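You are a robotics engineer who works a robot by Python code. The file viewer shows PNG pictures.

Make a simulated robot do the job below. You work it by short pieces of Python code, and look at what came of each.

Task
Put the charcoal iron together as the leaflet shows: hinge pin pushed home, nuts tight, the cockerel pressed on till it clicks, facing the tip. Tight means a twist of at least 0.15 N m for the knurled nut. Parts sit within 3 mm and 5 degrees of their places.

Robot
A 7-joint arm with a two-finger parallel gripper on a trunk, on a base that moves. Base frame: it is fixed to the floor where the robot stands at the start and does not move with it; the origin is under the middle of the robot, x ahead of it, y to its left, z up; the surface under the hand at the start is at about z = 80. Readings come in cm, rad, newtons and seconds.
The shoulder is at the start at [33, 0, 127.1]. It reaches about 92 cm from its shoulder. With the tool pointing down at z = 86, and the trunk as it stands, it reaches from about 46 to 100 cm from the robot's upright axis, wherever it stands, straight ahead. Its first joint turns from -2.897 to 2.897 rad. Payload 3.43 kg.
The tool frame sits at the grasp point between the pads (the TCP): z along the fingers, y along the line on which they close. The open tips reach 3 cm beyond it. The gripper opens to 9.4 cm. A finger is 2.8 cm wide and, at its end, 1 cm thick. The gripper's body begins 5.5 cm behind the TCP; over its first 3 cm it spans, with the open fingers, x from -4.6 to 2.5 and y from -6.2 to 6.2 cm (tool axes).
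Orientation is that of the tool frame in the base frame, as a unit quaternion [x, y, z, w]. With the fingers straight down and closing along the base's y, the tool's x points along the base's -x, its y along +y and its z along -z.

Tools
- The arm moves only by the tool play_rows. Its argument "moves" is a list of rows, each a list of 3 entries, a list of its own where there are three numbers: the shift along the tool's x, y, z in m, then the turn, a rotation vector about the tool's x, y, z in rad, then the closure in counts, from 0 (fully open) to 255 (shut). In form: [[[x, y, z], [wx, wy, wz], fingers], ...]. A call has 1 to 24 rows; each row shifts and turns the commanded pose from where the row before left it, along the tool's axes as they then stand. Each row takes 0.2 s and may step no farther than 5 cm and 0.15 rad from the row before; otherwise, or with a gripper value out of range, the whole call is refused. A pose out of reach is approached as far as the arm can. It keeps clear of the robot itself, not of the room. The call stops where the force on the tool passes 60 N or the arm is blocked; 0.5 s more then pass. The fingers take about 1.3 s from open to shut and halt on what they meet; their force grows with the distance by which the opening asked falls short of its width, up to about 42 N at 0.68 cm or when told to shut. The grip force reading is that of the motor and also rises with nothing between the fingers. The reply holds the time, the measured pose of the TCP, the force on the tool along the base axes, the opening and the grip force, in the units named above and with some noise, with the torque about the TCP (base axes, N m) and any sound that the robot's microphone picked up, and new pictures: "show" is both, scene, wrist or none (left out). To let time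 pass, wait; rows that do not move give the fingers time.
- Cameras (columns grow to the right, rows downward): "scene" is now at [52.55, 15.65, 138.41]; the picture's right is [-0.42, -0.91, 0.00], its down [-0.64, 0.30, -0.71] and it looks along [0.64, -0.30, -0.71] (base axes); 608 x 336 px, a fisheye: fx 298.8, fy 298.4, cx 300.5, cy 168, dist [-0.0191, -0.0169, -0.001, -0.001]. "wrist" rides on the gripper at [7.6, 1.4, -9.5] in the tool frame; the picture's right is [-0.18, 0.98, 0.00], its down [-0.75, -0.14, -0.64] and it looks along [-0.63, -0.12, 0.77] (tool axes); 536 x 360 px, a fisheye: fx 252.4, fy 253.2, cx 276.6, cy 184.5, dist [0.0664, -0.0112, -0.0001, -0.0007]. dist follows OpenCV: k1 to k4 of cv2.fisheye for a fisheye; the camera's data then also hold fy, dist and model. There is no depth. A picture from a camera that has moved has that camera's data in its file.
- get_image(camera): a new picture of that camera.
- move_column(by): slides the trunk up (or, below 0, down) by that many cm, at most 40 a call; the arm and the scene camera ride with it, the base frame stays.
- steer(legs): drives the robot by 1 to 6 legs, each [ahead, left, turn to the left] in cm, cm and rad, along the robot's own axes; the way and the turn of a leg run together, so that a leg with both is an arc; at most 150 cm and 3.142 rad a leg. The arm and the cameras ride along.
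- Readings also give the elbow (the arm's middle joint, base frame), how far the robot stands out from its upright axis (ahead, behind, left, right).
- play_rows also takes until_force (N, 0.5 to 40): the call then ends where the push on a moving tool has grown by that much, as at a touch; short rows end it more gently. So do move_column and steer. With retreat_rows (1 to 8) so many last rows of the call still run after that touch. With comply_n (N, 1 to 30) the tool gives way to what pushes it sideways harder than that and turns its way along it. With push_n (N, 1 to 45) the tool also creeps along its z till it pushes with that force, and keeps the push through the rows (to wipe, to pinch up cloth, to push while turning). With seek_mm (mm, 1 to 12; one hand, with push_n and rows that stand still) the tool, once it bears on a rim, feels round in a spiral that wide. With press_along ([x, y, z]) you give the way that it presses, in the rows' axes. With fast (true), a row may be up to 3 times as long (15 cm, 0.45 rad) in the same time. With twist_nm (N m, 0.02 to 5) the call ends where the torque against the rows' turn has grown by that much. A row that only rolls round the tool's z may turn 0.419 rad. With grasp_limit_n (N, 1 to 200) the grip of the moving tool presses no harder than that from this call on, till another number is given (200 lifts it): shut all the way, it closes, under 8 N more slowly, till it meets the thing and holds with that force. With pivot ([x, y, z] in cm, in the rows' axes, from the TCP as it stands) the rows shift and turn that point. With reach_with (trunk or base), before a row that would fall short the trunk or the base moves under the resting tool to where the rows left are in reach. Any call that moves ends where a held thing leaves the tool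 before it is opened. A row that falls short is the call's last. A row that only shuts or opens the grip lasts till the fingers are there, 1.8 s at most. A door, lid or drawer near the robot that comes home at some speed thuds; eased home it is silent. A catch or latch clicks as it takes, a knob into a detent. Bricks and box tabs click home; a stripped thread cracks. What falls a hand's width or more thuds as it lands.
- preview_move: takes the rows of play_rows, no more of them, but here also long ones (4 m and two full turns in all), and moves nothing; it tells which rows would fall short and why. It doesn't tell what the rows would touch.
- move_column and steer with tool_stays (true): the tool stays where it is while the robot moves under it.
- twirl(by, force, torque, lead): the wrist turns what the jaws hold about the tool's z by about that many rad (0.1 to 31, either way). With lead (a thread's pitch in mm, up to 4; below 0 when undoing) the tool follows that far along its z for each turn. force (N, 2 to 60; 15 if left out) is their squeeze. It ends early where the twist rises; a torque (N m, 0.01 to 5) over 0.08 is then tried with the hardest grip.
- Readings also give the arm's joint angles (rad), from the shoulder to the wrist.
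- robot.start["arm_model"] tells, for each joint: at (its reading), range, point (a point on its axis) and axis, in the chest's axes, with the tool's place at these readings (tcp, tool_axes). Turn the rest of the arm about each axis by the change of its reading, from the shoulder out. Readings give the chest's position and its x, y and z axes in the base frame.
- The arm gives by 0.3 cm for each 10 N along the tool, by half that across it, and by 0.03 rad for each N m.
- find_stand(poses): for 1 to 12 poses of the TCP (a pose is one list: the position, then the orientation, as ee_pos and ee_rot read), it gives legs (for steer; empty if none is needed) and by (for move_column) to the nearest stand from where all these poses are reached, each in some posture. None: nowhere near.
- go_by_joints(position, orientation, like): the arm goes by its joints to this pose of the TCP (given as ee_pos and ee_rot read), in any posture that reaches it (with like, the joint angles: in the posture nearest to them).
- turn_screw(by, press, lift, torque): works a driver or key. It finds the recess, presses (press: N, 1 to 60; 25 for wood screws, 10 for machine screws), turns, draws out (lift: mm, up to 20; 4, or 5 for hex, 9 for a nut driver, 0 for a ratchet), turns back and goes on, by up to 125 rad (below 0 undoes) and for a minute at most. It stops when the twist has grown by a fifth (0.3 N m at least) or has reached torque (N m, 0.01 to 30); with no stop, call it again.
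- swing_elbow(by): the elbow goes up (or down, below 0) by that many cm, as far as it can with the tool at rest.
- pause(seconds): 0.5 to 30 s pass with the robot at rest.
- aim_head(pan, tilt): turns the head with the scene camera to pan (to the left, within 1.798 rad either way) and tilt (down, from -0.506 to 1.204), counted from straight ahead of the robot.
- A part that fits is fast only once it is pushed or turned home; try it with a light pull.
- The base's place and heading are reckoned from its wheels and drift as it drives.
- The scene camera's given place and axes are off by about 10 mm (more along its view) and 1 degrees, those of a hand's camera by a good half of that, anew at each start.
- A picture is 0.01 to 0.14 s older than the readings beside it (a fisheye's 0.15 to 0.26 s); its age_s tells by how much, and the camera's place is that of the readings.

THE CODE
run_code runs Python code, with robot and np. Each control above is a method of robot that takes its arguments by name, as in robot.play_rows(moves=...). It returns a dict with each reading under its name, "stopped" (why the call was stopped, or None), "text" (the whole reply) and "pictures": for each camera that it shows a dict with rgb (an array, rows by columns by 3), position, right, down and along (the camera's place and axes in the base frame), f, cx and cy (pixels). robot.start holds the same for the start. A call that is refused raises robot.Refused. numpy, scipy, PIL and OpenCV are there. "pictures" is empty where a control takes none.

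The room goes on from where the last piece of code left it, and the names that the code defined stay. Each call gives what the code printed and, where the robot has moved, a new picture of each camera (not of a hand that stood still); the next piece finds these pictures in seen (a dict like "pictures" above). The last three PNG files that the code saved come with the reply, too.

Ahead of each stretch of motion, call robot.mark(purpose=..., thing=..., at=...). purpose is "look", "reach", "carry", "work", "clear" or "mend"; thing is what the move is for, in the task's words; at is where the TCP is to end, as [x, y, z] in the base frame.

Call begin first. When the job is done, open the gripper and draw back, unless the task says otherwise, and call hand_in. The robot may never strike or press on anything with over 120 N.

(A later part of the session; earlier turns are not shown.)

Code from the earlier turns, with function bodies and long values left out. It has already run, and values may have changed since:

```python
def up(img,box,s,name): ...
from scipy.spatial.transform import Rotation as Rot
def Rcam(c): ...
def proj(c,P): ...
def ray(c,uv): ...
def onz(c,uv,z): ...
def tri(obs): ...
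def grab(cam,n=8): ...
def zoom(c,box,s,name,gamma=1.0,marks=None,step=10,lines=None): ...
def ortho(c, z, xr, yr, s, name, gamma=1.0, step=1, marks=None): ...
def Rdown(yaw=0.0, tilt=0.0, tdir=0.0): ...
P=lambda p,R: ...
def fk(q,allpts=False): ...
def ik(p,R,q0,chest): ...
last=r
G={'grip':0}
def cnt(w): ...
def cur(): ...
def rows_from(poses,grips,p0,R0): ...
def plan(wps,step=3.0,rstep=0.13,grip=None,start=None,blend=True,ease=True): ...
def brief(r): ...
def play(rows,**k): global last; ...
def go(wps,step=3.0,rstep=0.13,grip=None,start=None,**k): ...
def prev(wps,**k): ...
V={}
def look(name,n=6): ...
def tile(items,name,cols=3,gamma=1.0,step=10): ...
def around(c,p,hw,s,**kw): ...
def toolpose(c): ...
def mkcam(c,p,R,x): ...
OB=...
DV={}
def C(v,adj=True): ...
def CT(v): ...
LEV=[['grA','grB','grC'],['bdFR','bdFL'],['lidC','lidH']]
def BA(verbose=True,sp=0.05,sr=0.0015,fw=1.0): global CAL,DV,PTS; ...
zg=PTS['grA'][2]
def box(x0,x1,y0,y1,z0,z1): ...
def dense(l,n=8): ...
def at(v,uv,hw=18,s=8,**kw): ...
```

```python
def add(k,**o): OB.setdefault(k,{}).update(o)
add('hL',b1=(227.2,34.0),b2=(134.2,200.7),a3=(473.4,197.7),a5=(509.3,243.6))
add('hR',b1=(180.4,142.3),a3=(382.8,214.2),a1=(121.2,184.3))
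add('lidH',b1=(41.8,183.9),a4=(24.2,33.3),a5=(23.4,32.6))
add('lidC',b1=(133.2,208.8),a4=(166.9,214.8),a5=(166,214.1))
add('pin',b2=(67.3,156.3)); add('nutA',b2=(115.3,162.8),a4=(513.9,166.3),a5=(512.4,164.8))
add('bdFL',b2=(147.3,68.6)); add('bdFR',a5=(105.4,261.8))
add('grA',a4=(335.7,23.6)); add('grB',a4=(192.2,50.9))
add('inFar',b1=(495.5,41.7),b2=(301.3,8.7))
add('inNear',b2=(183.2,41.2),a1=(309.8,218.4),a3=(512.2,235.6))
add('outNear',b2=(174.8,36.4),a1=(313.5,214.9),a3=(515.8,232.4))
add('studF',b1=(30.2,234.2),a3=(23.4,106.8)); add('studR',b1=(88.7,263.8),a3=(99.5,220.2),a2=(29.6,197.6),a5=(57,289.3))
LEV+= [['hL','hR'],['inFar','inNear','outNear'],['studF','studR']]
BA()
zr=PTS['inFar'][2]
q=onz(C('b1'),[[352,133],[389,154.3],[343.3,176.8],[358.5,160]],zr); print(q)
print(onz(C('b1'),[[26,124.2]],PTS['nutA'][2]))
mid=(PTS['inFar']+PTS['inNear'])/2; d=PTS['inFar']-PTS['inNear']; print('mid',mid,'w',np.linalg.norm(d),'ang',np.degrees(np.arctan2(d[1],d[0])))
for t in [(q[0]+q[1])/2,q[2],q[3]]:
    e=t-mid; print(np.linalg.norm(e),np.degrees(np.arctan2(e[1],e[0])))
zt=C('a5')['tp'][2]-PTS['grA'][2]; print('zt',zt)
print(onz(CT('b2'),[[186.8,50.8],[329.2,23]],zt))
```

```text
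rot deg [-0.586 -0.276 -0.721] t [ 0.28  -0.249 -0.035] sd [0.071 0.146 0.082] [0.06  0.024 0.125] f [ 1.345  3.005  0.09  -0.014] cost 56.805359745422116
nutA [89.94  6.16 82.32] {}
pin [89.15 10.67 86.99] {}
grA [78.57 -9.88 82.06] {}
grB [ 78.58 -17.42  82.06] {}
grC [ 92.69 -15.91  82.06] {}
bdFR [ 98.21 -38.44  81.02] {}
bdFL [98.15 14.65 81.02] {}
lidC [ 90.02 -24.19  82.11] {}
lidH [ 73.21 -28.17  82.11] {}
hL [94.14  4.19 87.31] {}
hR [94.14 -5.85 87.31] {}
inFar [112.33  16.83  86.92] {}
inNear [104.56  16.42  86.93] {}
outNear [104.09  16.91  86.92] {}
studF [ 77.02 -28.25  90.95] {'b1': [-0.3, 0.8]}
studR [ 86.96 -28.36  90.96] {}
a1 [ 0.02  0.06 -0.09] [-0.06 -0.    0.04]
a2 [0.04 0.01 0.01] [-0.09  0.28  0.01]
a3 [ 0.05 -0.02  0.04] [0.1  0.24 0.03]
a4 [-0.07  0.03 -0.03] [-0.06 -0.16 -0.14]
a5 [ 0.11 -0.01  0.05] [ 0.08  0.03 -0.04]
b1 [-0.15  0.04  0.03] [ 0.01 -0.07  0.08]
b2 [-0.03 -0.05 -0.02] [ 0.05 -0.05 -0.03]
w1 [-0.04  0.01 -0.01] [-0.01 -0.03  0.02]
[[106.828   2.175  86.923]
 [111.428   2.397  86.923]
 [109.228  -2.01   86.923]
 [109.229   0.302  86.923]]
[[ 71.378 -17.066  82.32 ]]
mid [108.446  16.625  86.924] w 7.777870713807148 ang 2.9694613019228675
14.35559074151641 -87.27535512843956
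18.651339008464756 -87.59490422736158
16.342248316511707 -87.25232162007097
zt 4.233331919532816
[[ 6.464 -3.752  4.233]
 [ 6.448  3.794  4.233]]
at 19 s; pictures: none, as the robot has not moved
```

```python
BA(verbose=True,sp=.13,sr=.003)
def vis(v): c=C(v); return c['tp'].copy(),Rot.from_matrix(c['tR'])
def eul(R): return (R*Rot.from_quat([0,1,0,0]).inv()).as_euler('zyx',degrees=True)
mid=(PTS['inFar']+PTS['inNear'])/2; d=PTS['inFar']-PTS['inNear']; zr=mid[2]
q=onz(C('b1'),[[352,133],[389,154.3],[343.3,176.8],[358.5,160]],zr); e=(q[0]+q[1])/2-mid
print(mid,np.linalg.norm(d),np.degrees(np.arctan2(d[1],d[0])),np.linalg.norm(e),np.degrees(np.arctan2(e[1],e[0])))
hd=-87.2; u=np.array([np.cos(np.radians(hd)),np.sin(np.radians(hd)),0])
tg=mid+u*6.58; tg[2]=zr+5.1; print(tg,vis('b2')[0],eul(vis('b2')[1]))
go([(tg,Rdown(hd))],step=1,start=vis('b2')); look('b3')
zoom(V['b3'],(150,0,400,250),5,'b2.png',step=20,gamma=.7)
tile([at('b3',proj(C('b3'),PTS[k])[0]) for k in ['nutA','pin','hL','bdFL','inNear','inFar']],'t2.png',cols=3,gamma=.8)
```

```text
rot deg [-0.629 -0.24  -0.737] t [ 0.307 -0.261 -0.077] sd [0.107 0.172 0.12 ] [0.073 0.034 0.132] f [ 1.361  3.004  0.1   -0.003] cost 26.380375079966214
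nutA [89.92  6.17 82.33] {}
pin [89.11 10.68 87.01] {}
grA [78.53 -9.89 82.07] {}
grB [ 78.55 -17.43  82.07] {}
grC [ 92.66 -15.91  82.07] {}
bdFR [ 98.15 -38.39  81.03] {}
bdFL [98.13 14.67 81.03] {}
lidC [ 89.99 -24.21  82.1 ] {}
lidH [ 73.18 -28.2   82.1 ] {}
hL [94.11  4.18 87.33] {}
hR [94.12 -5.86 87.33] {}
inFar [112.35  16.84  86.94] {}
inNear [104.56  16.44  86.95] {}
outNear [104.09  16.93  86.94] {}
studF [ 77.   -28.28  90.96] {'b1': [-0.3, 0.7]}
studR [ 86.94 -28.37  90.96] {}
a1 [ 0.09  0.08 -0.08] [-0.08 -0.01  0.1 ]
a2 [ 0.04 -0.02  0.02] [-0.1   0.28  0.01]
a3 [0.07 0.   0.04] [0.12 0.22 0.01]
a4 [-0.09  0.03 -0.03] [-0.06 -0.18 -0.18]
a5 [ 0.14 -0.    0.07] [ 0.09  0.01 -0.07]
b1 [-0.16  0.05  0.02] [ 0.01 -0.11  0.09]
b2 [-0.05 -0.02 -0.07] [ 0.06 -0.07 -0.01]
w1 [-0.04 -0.01  0.03] [-0.04 -0.05  0.03]
[108.455  16.638  86.944] 7.793687919038764 2.92658833320602 14.383883976999522 -87.32167258400423
[108.777  10.066  92.044] [109.519   9.622  94.501] [-90.168  -0.032  -0.232]
t 20.3 stop None p [108.54, 10.12, 92.13] e [-87.25   0.    -0.  ] F [0.7, -0.1, -3.0] T [0.04, 0.02, 0.01] open 0.56 gf 42.1 
   q [-0.798, 1.309, 1.599, 1.189, -1.339, -1.449, 1.112] elb [79.87, 25.77, 117.85] chest [52.31, 2.85, 127.14] {"joints allow a turn about the tool's z of": [1.92, -4.189]}
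at 20 s; pictures: scene, wrist, b2.png, t2.png
```

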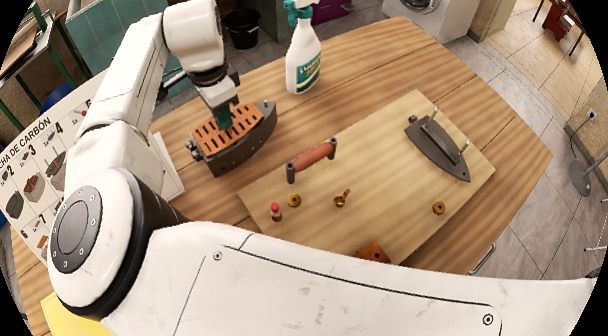

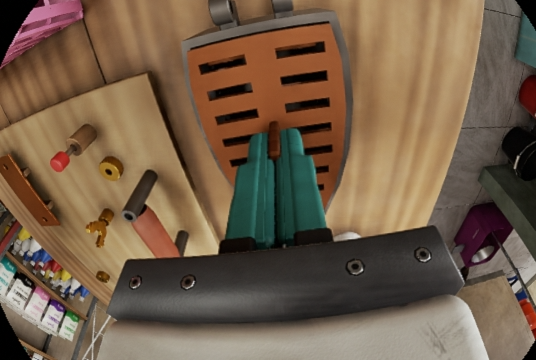

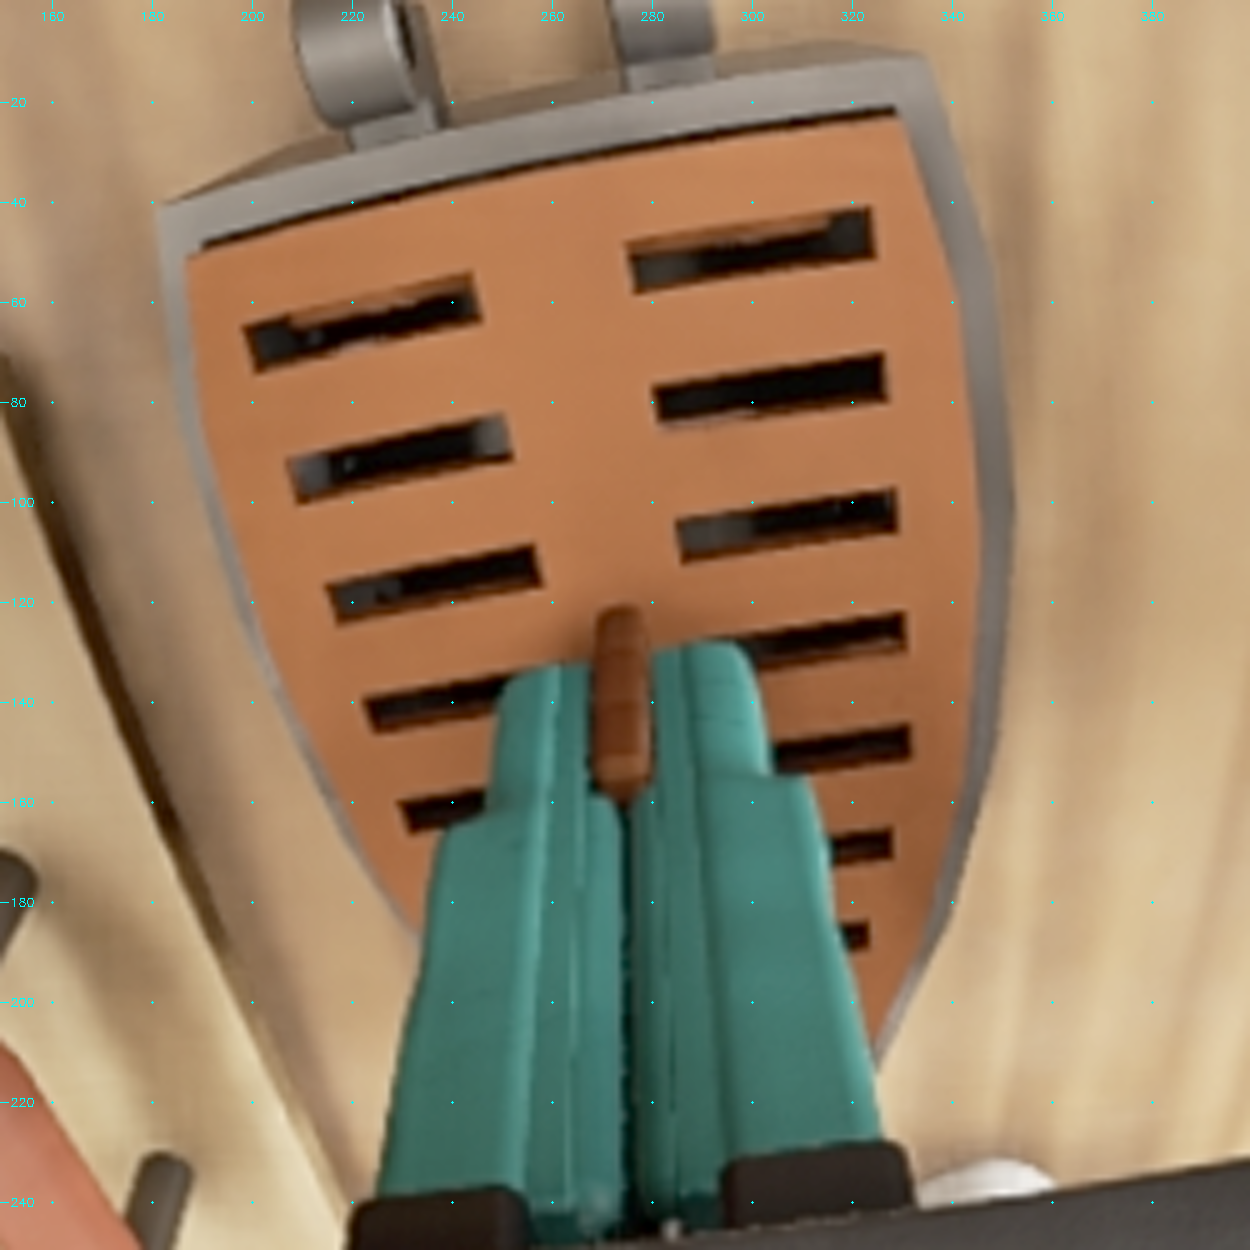

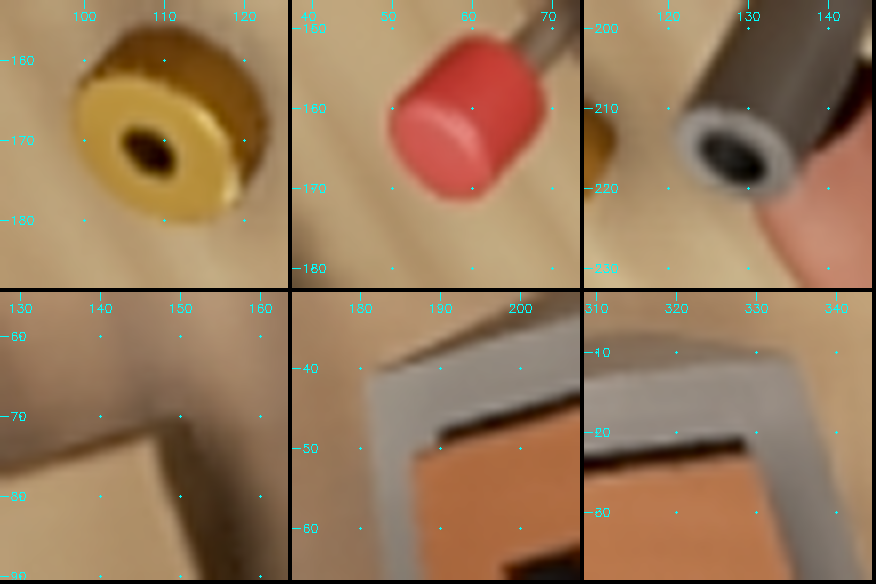

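```python
add('nutA',b3=(108.1,171.5)); add('pin',b3=(55.8,165.8)); add('hL',b3=(128.1,215.9)); add('bdFL',b3=(146.6,72.1)); add('inNear',b3=(189.6,48.0)); add('inFar',b3=(328.6,20.5)); add('outNear',b3=(180.6,41))
BA(False,sp=.13,sr=.003)
mid=(PTS['inFar']+PTS['inNear'])/2; d=PTS['inFar']-PTS['inNear']; zr=mid[2]
print(mid,np.linalg.norm(d),np.degrees(np.arctan2(d[1],d[0])),vis('b3')[0],eul(vis('b3')[1]),DV['b3'])
p,R=vis('b3')
print('rim corners in tool',R.inv().apply(np.array([PTS['inNear'],PTS['inFar']])-p))
q=onz(C('b1'),[[352,133],[389,154.3]],zr); print(R.inv().apply(q-p))
zt=C('a5')['tp'][2]-PTS['grA'][2]
print(onz(CT('b3'),[[186.8,50.8],[329.2,23],[345.2,110],[200.5,120]],zt))
print(onz(CT('b3'),[[352.3,100],[194,110]],p[2]-zr))
```

```text
rot deg [-0.653 -0.265 -0.744] t [ 0.303 -0.268 -0.063] sd [0.103 0.167 0.116] [0.072 0.033 0.131] f [ 1.357  3.004  0.097 -0.005] cost 29.98129671168043
[108.471  16.648  86.947] 7.819204912240912 2.8832763926249045 [108.743  10.162  92.126] [-87.284   0.072  -0.228] [-0.001 -0.    -0.    -0.038 -0.057 -0.091]
rim corners in tool [[ 6.501 -3.866  5.158]
 [ 6.524  3.953  5.149]]
[[-7.878 -2.269  5.213]
 [-7.876  2.347  5.206]]
[[ 6.488 -3.753  4.206]
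 [ 6.474  3.792  4.206]
 [ 1.419  4.339  4.206]
 [ 2.338 -4.303  4.206]]
[[ 1.587  5.045  5.179]
 [ 2.713 -4.878  5.179]]
at 20 s; pictures: none, as the robot has not moved
```

```python
def row(x=0,y=0,z=0,rv=(0,0,0),g=None): return [[x/100,y/100,z/100],list(map(float,rv)),int(G['grip'] if g is None else g)]
robot.mark(purpose='carry',thing='grate',at=[108.7,10.05,86.3])
r=play([row(-.1,.03,.3)]+[row(z=.5)]*2+[row(z=1.0)]*4+[row(z=.3)]*5,until_force=5)
print(r['text']); look('b4')
zoom(V['b4'],(150,0,400,250),4,'b2.png',step=20,gamma=.6)
```

```text
t 23.8 stop stopped in row 11: the force on the tool changed by as much as was asked; the commanded pose now lies on the row's line, as far along as the tool got p [108.66, 10.2, 86.27] e [-87.25  -0.01  -0.32] F [0.0, 0.9, -2.0] T [-0.09, -0.02, 0.0] open 0.56 gf 42.5 
   q [-0.773, 1.23, 1.634, 1.101, -1.295, -1.363, 1.154] elb [79.76, 24.13, 114.7] chest [52.31, 2.85, 127.1] {"joints allow a turn about the tool's z of": [1.745, -4.712], 'stopped in row 11': "the force on the tool changed by as much as was asked; the commanded pose now lies on the row's line, as far along as the tool got"}
time_s: 23.8
ee_pos: [108.66, 10.2, 86.27]
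ee_rot: [0.69, 0.724, -0.002, 0.002]
ft_force: [0.0, 0.9, -2.0]
torque: [-0.09, -0.02, 0.0]
opening: 0.56
grasp_force: 42.5
joint angles: [-0.773, 1.23, 1.634, 1.101, -1.295, -1.363, 1.154]
elbow: [79.76, 24.13, 114.7]
joints allow a turn about the tool's z of: [1.745, -4.712]
trunk travel left (down, up): [-46.7, 14.3]
robot x, y, heading: [19.13, 2.7, -0.003]
stands out: [96.4, 45.0, 31.3, 31.2]
chest position: [52.31, 2.85, 127.1]
chest axes: [[1.0, -0.0026, -0.0003], [0.0026, 1.0, -0.0001], [0.0003, 0.0001, 1.0]]
head pan, tilt: [-0.6, 1.051]
stopped in row 11: the force on the tool changed by as much as was asked; the commanded pose now lies on the row's line, as far along as the tool got
at 24 s; pictures: scene, wrist, b2.png
```

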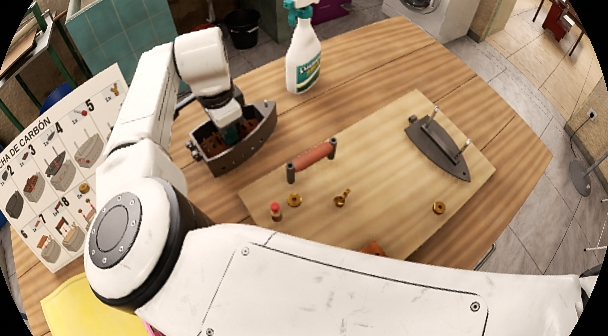

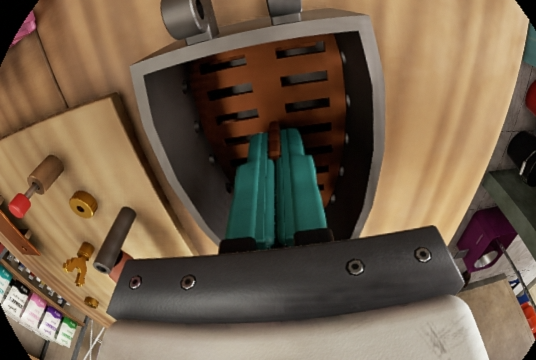

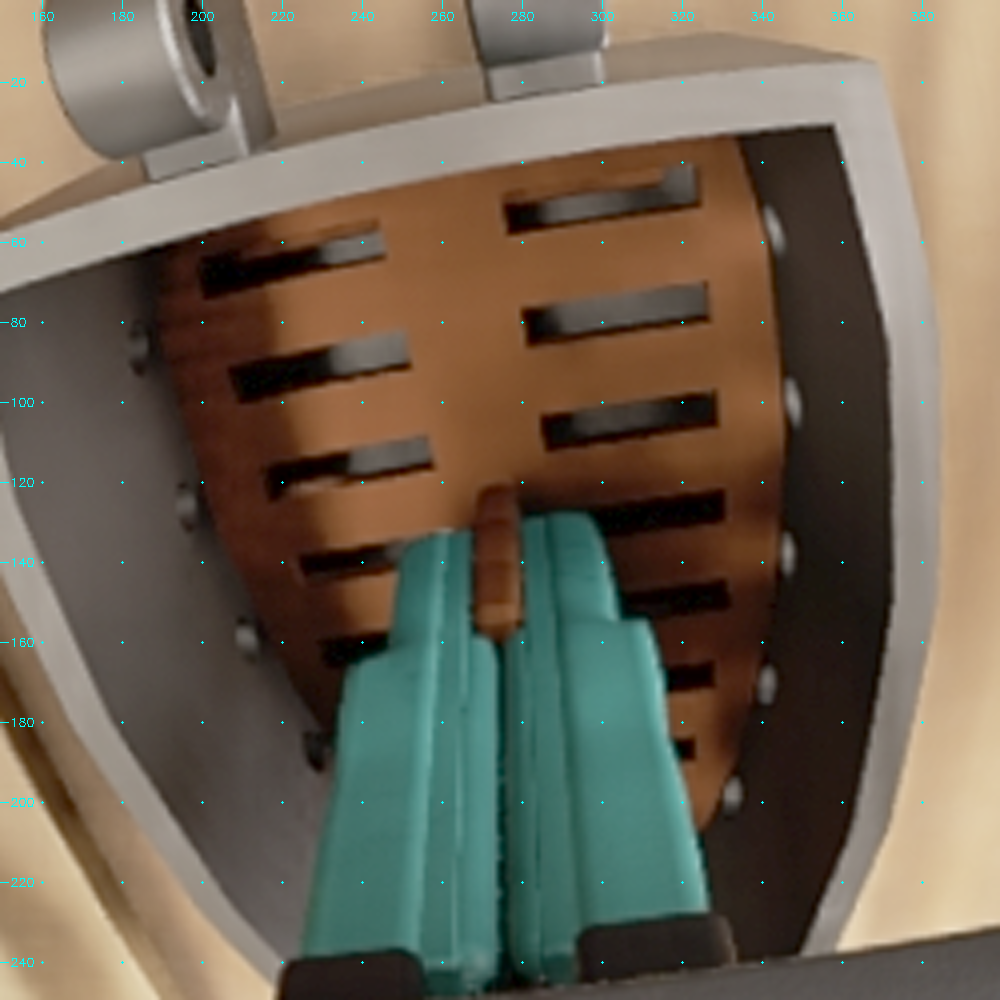

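```python
robot.mark(purpose='clear',thing='grate',at=[108.7,10.2,94.5])
play([row(g=cnt(3.0))])
go([([108.66,10.2,91],None),([108.3,10.2,94.5],Rdown(-80))]); look('c1')
robot.mark(purpose='reach',thing='lid',at=[81,-28.3,85.3])
go([([102,3,97],Rdown(-35))]); look('c2')
go([([88,-17.5,98.5],Rdown(-8)),([80.8,-28.3,97],Rdown(0))]); look('c3')
zoom(V['c1'],(100,0,450,260),4,'c1.png',step=20,gamma=.7)
zoom(V['c2'],(230,0,536,260),4,'c2.png',step=20,gamma=.7)
zoom(V['c3'],(160,0,400,240),5,'c3.png',step=20,gamma=.7)
```

```text
t 24.8 stop None p [108.68, 10.2, 86.22] e [-87.25  -0.01  -0.32] F [0.1, 0.5, 0.1] T [0.02, 0.02, 0.0] open 2.97 gf 0.1 
   q [-0.771, 1.23, 1.634, 1.098, -1.295, -1.363, 1.154] elb [80.05, 24.46, 114.32] chest [52.3, 2.85, 127.11] {'mean force': [0.06, -0.29, -0.22], "joints allow a turn about the tool's z of": [1.745, -4.712]}
t 26.1 stop None p [108.33, 9.97, 94.56] e [-80.18   0.01   0.16] F [-0.7, -0.4, -0.5] T [0.0, -0.03, -0.03] open 2.97 gf 0.1 
   q [-0.812, 1.337, 1.576, 1.241, -1.347, -1.492, 0.958] elb [79.87, 26.57, 118.83] chest [52.22, 2.91, 127.32] {"joints allow a turn about the tool's z of": [1.92, -4.014]}
t 28.0 stop None p [101.95, 2.98, 97.08] e [-34.66  -0.1    0.33] F [-0.4, 0.1, 0.0] T [-0.01, 0.01, -0.02] open 2.97 gf 0.1 
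   q [-0.836, 1.304, 1.531, 1.567, -1.297, -1.607, -0.115] elb [78.86, 26.88, 117.72] chest [52.16, 2.8, 127.12] {"joints allow a turn about the tool's z of": [3.142, -2.967]}
t 31.3 stop None p [80.9, -28.12, 97.14] e [ 0.    0.11 -0.34] F [-0.2, -0.5, -1.4] T [-0.01, -0.01, -0.01] open 2.97 gf 0.1 
   q [-0.147, 1.192, 1.506, 1.854, -1.223, -1.726, -1.667] elb [87.18, 4.06, 113.59] chest [52.17, 2.8, 127.09] {"joints allow a turn about the tool's z of": [4.712, -1.396]}
at 31 s; pictures: scene, wrist, c1.png, c2.png, c3.png
```

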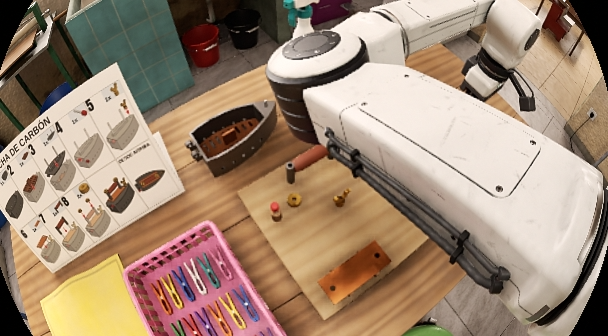

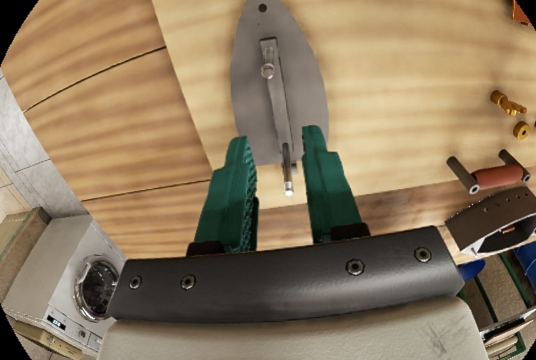

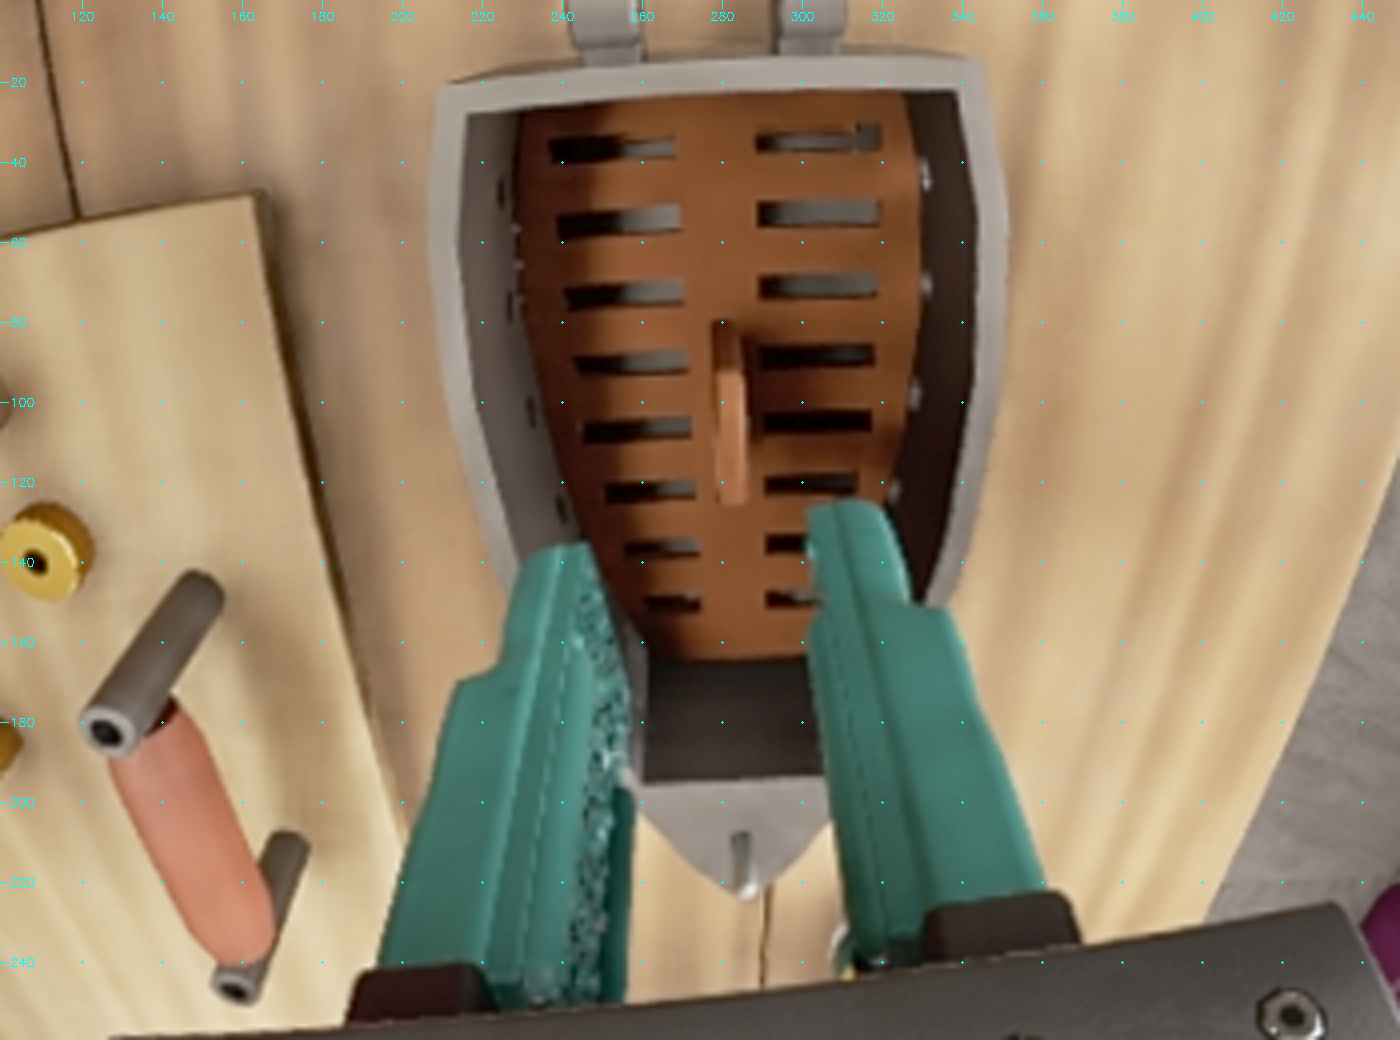

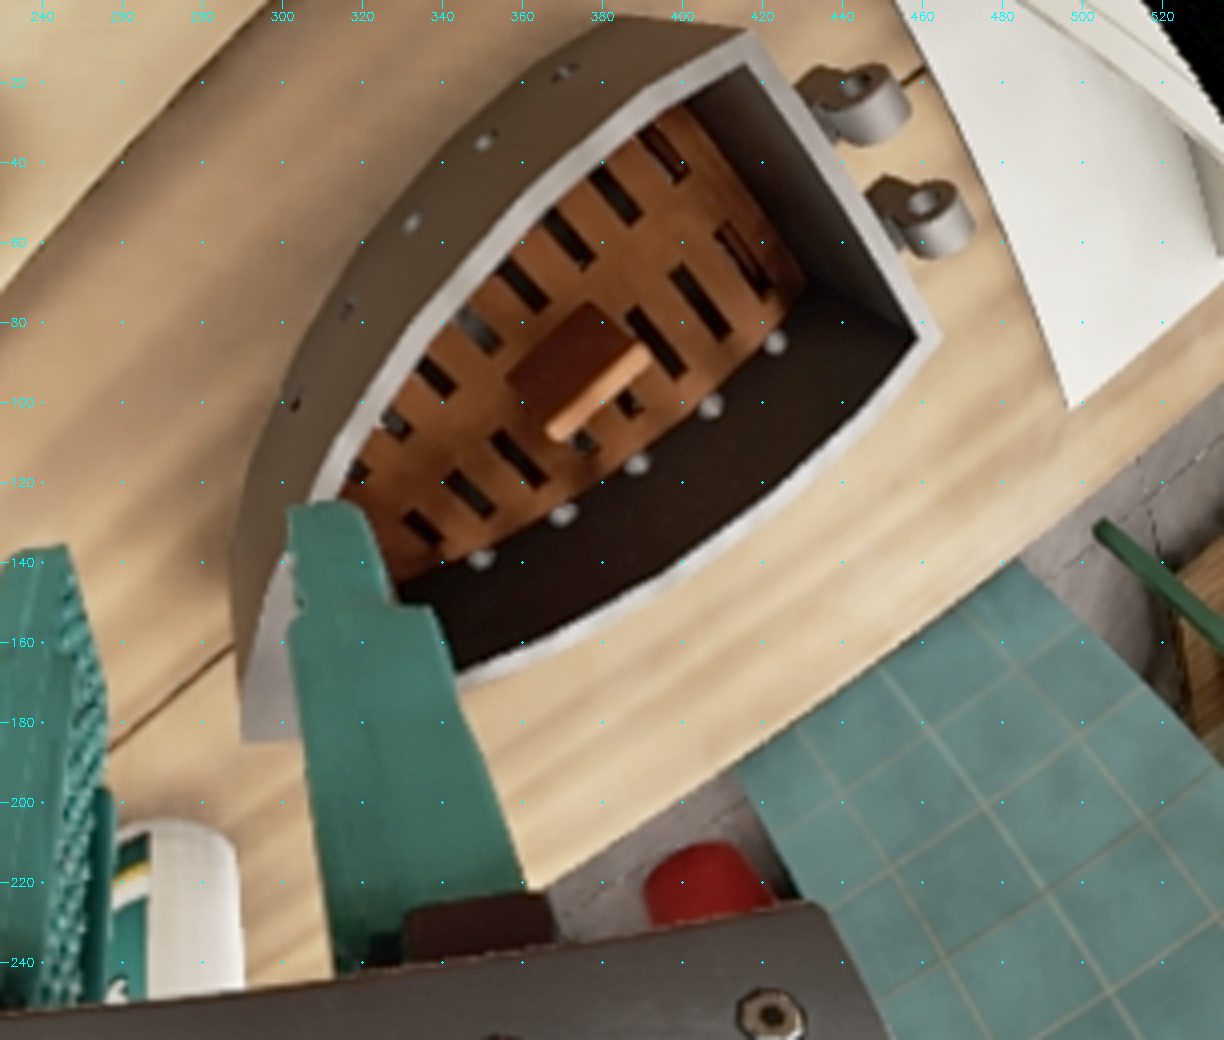

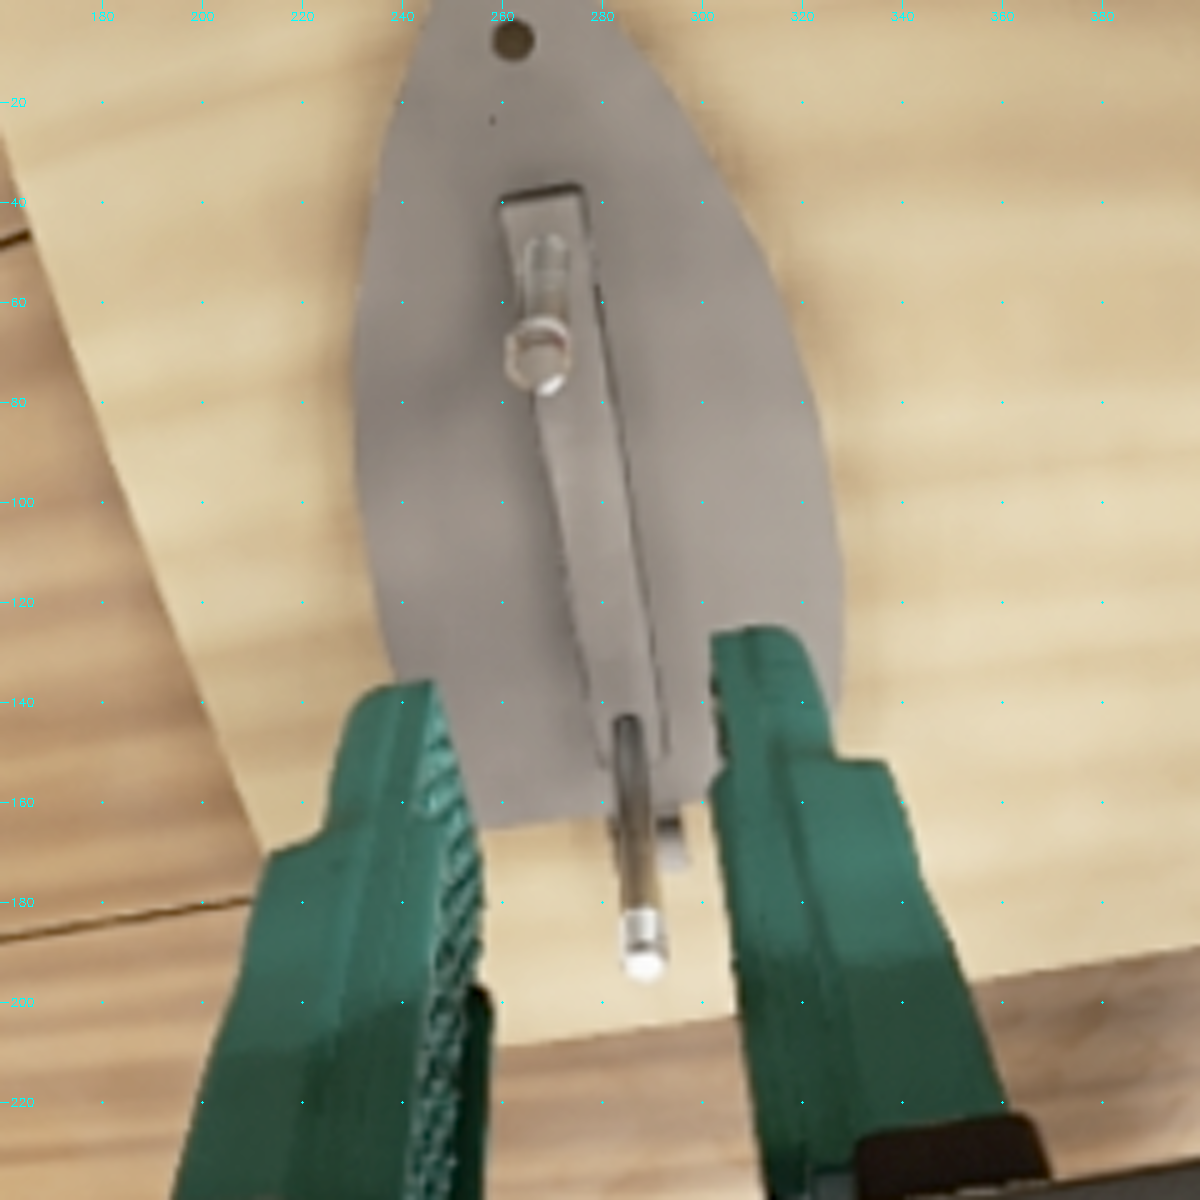

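```python
def show(v,keys,hw=18,s=8):
    out=[]
    for k in keys:
        p=PTS[k] if isinstance(k,str) else k
        out.append(at(v,proj(C(v),p)[0],hw,s,marks=[p]))
    return out
tile(show('c1',['inNear','inFar','hL','hR','nutA'])+[at('c1',(285,215)),at('c1',(262,195))]+show('c2',['inNear','inFar','hR'])+[at('c2',(443,25)),at('c2',(460,53)),at('c2',(292,184))]+show('c2',['lidH','studR'])+show('c3',['hL','hR','nutA','studF','studR']),'t1.png',cols=5,gamma=.8)
tile([at('a3',(90,62),25,9),at('a3',(150,172),25,9),at('a5',(35,83),25,9),at('a5',(122,216),25,9),at('a2',(80,168),25,9),at('b1',(128,224),25,9)],'t2.png',cols=3,gamma=.6)
```

```text
at 31 s; pictures: t1.png, t2.png
```

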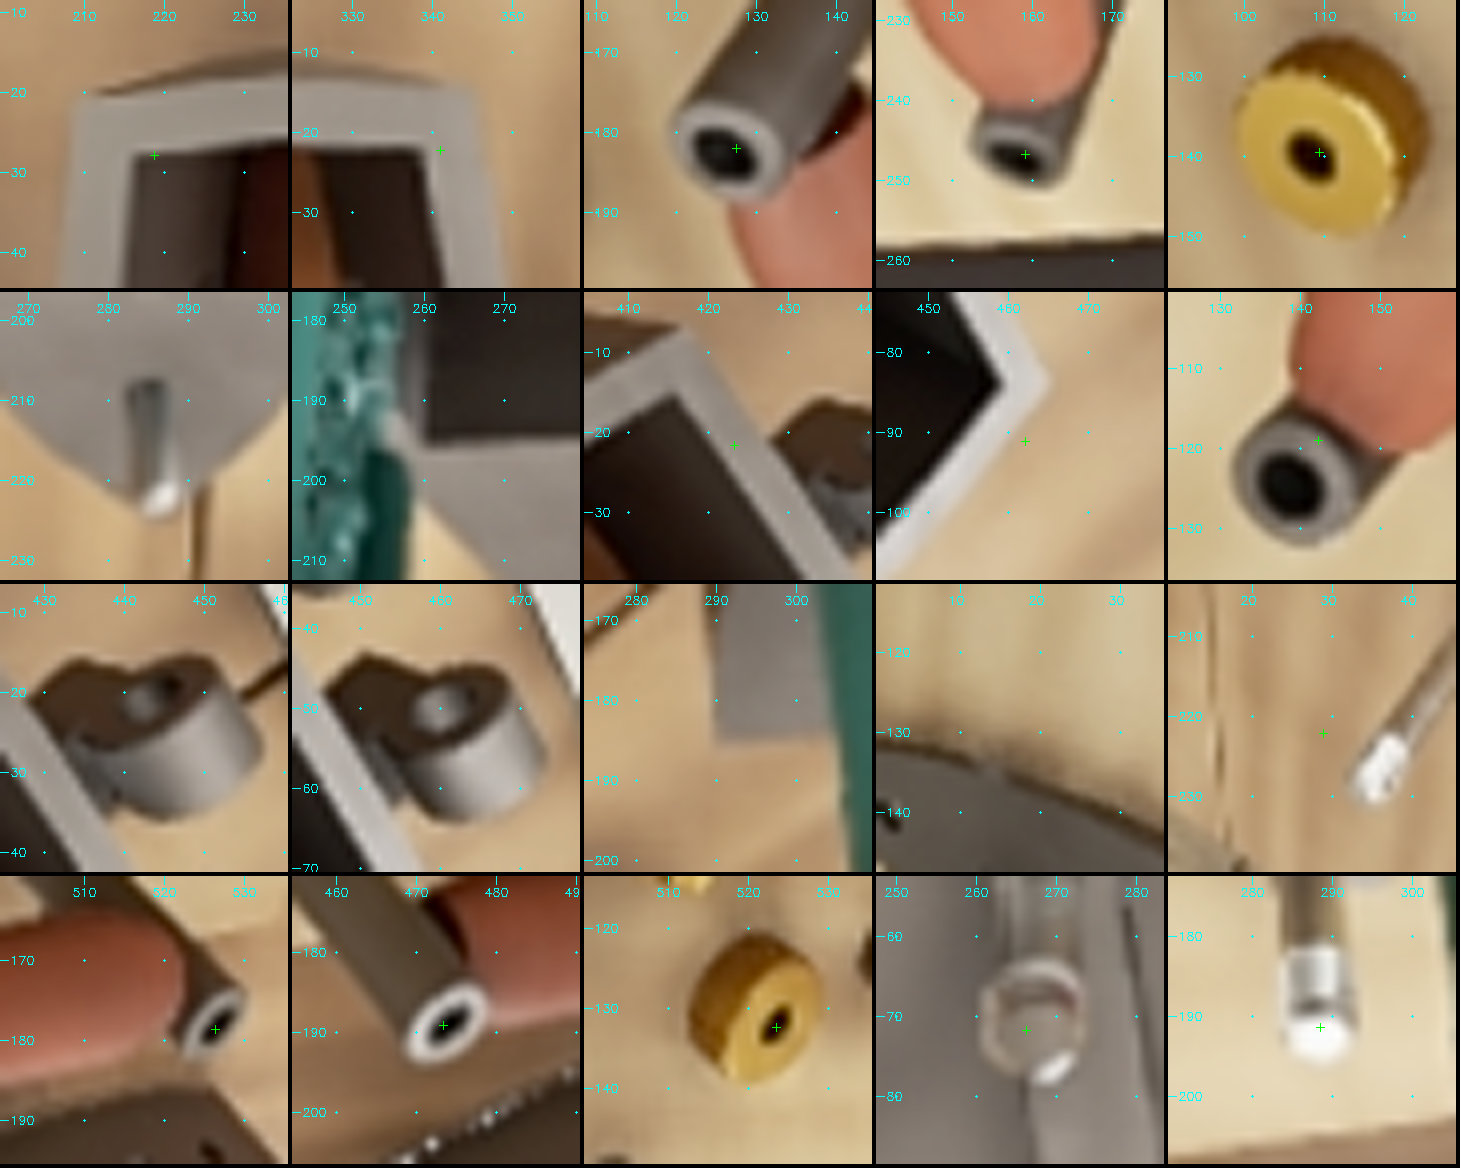

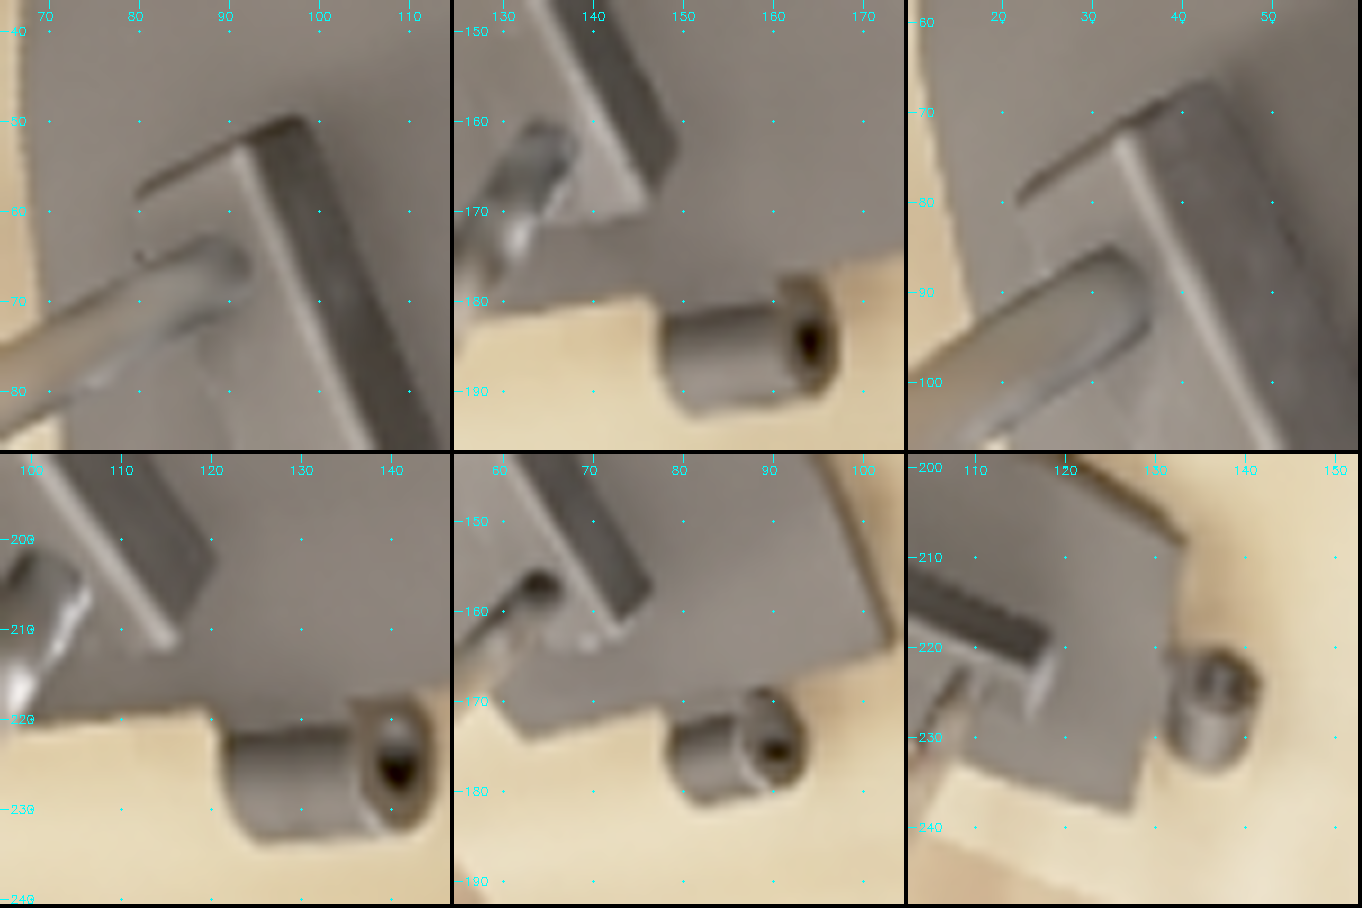

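```python
def look(name,n=5,wait=0.5):
    global last
    if wait:
        last=robot.pause(seconds=wait); brief(last)
    c=grab('wrist',n); c['ee']=cur(); c['open']=last['opening']; c['q']=np.array(last['joint angles']); c['settled']=True; V[name]=c; return c
look('c4')
print(toolpose(V['c3'])[0],toolpose(V['c4'])[0])
tile(show('c4',['hL','hR','nutA','studF','studR','lidH'])+[at('c4',(268,45)),at('c4',(287,160))]+show('b4',['inNear','inFar','hL','nutA','pin'])+[at('b4',(199,18))]+show('c2',['bdFR']),'t1.png',cols=5,gamma=.8)
```

```text
t 31.8 stop None p [80.89, -28.22, 97.22] e [ 0.    0.11 -0.23] F [0.2, 0.2, -0.1] T [-0.01, -0.01, 0.0] open 2.97 gf 0.1 
   q [-0.147, 1.194, 1.504, 1.854, -1.223, -1.73, -1.667] elb [87.01, 3.97, 113.54] chest [52.17, 2.79, 127.09] {'mean force': [0.11, 0.27, 0.12]}
[ 80.906 -28.254  97.13 ] [ 80.876 -28.205  97.315]
at 32 s; pictures: scene, wrist, t1.png
```

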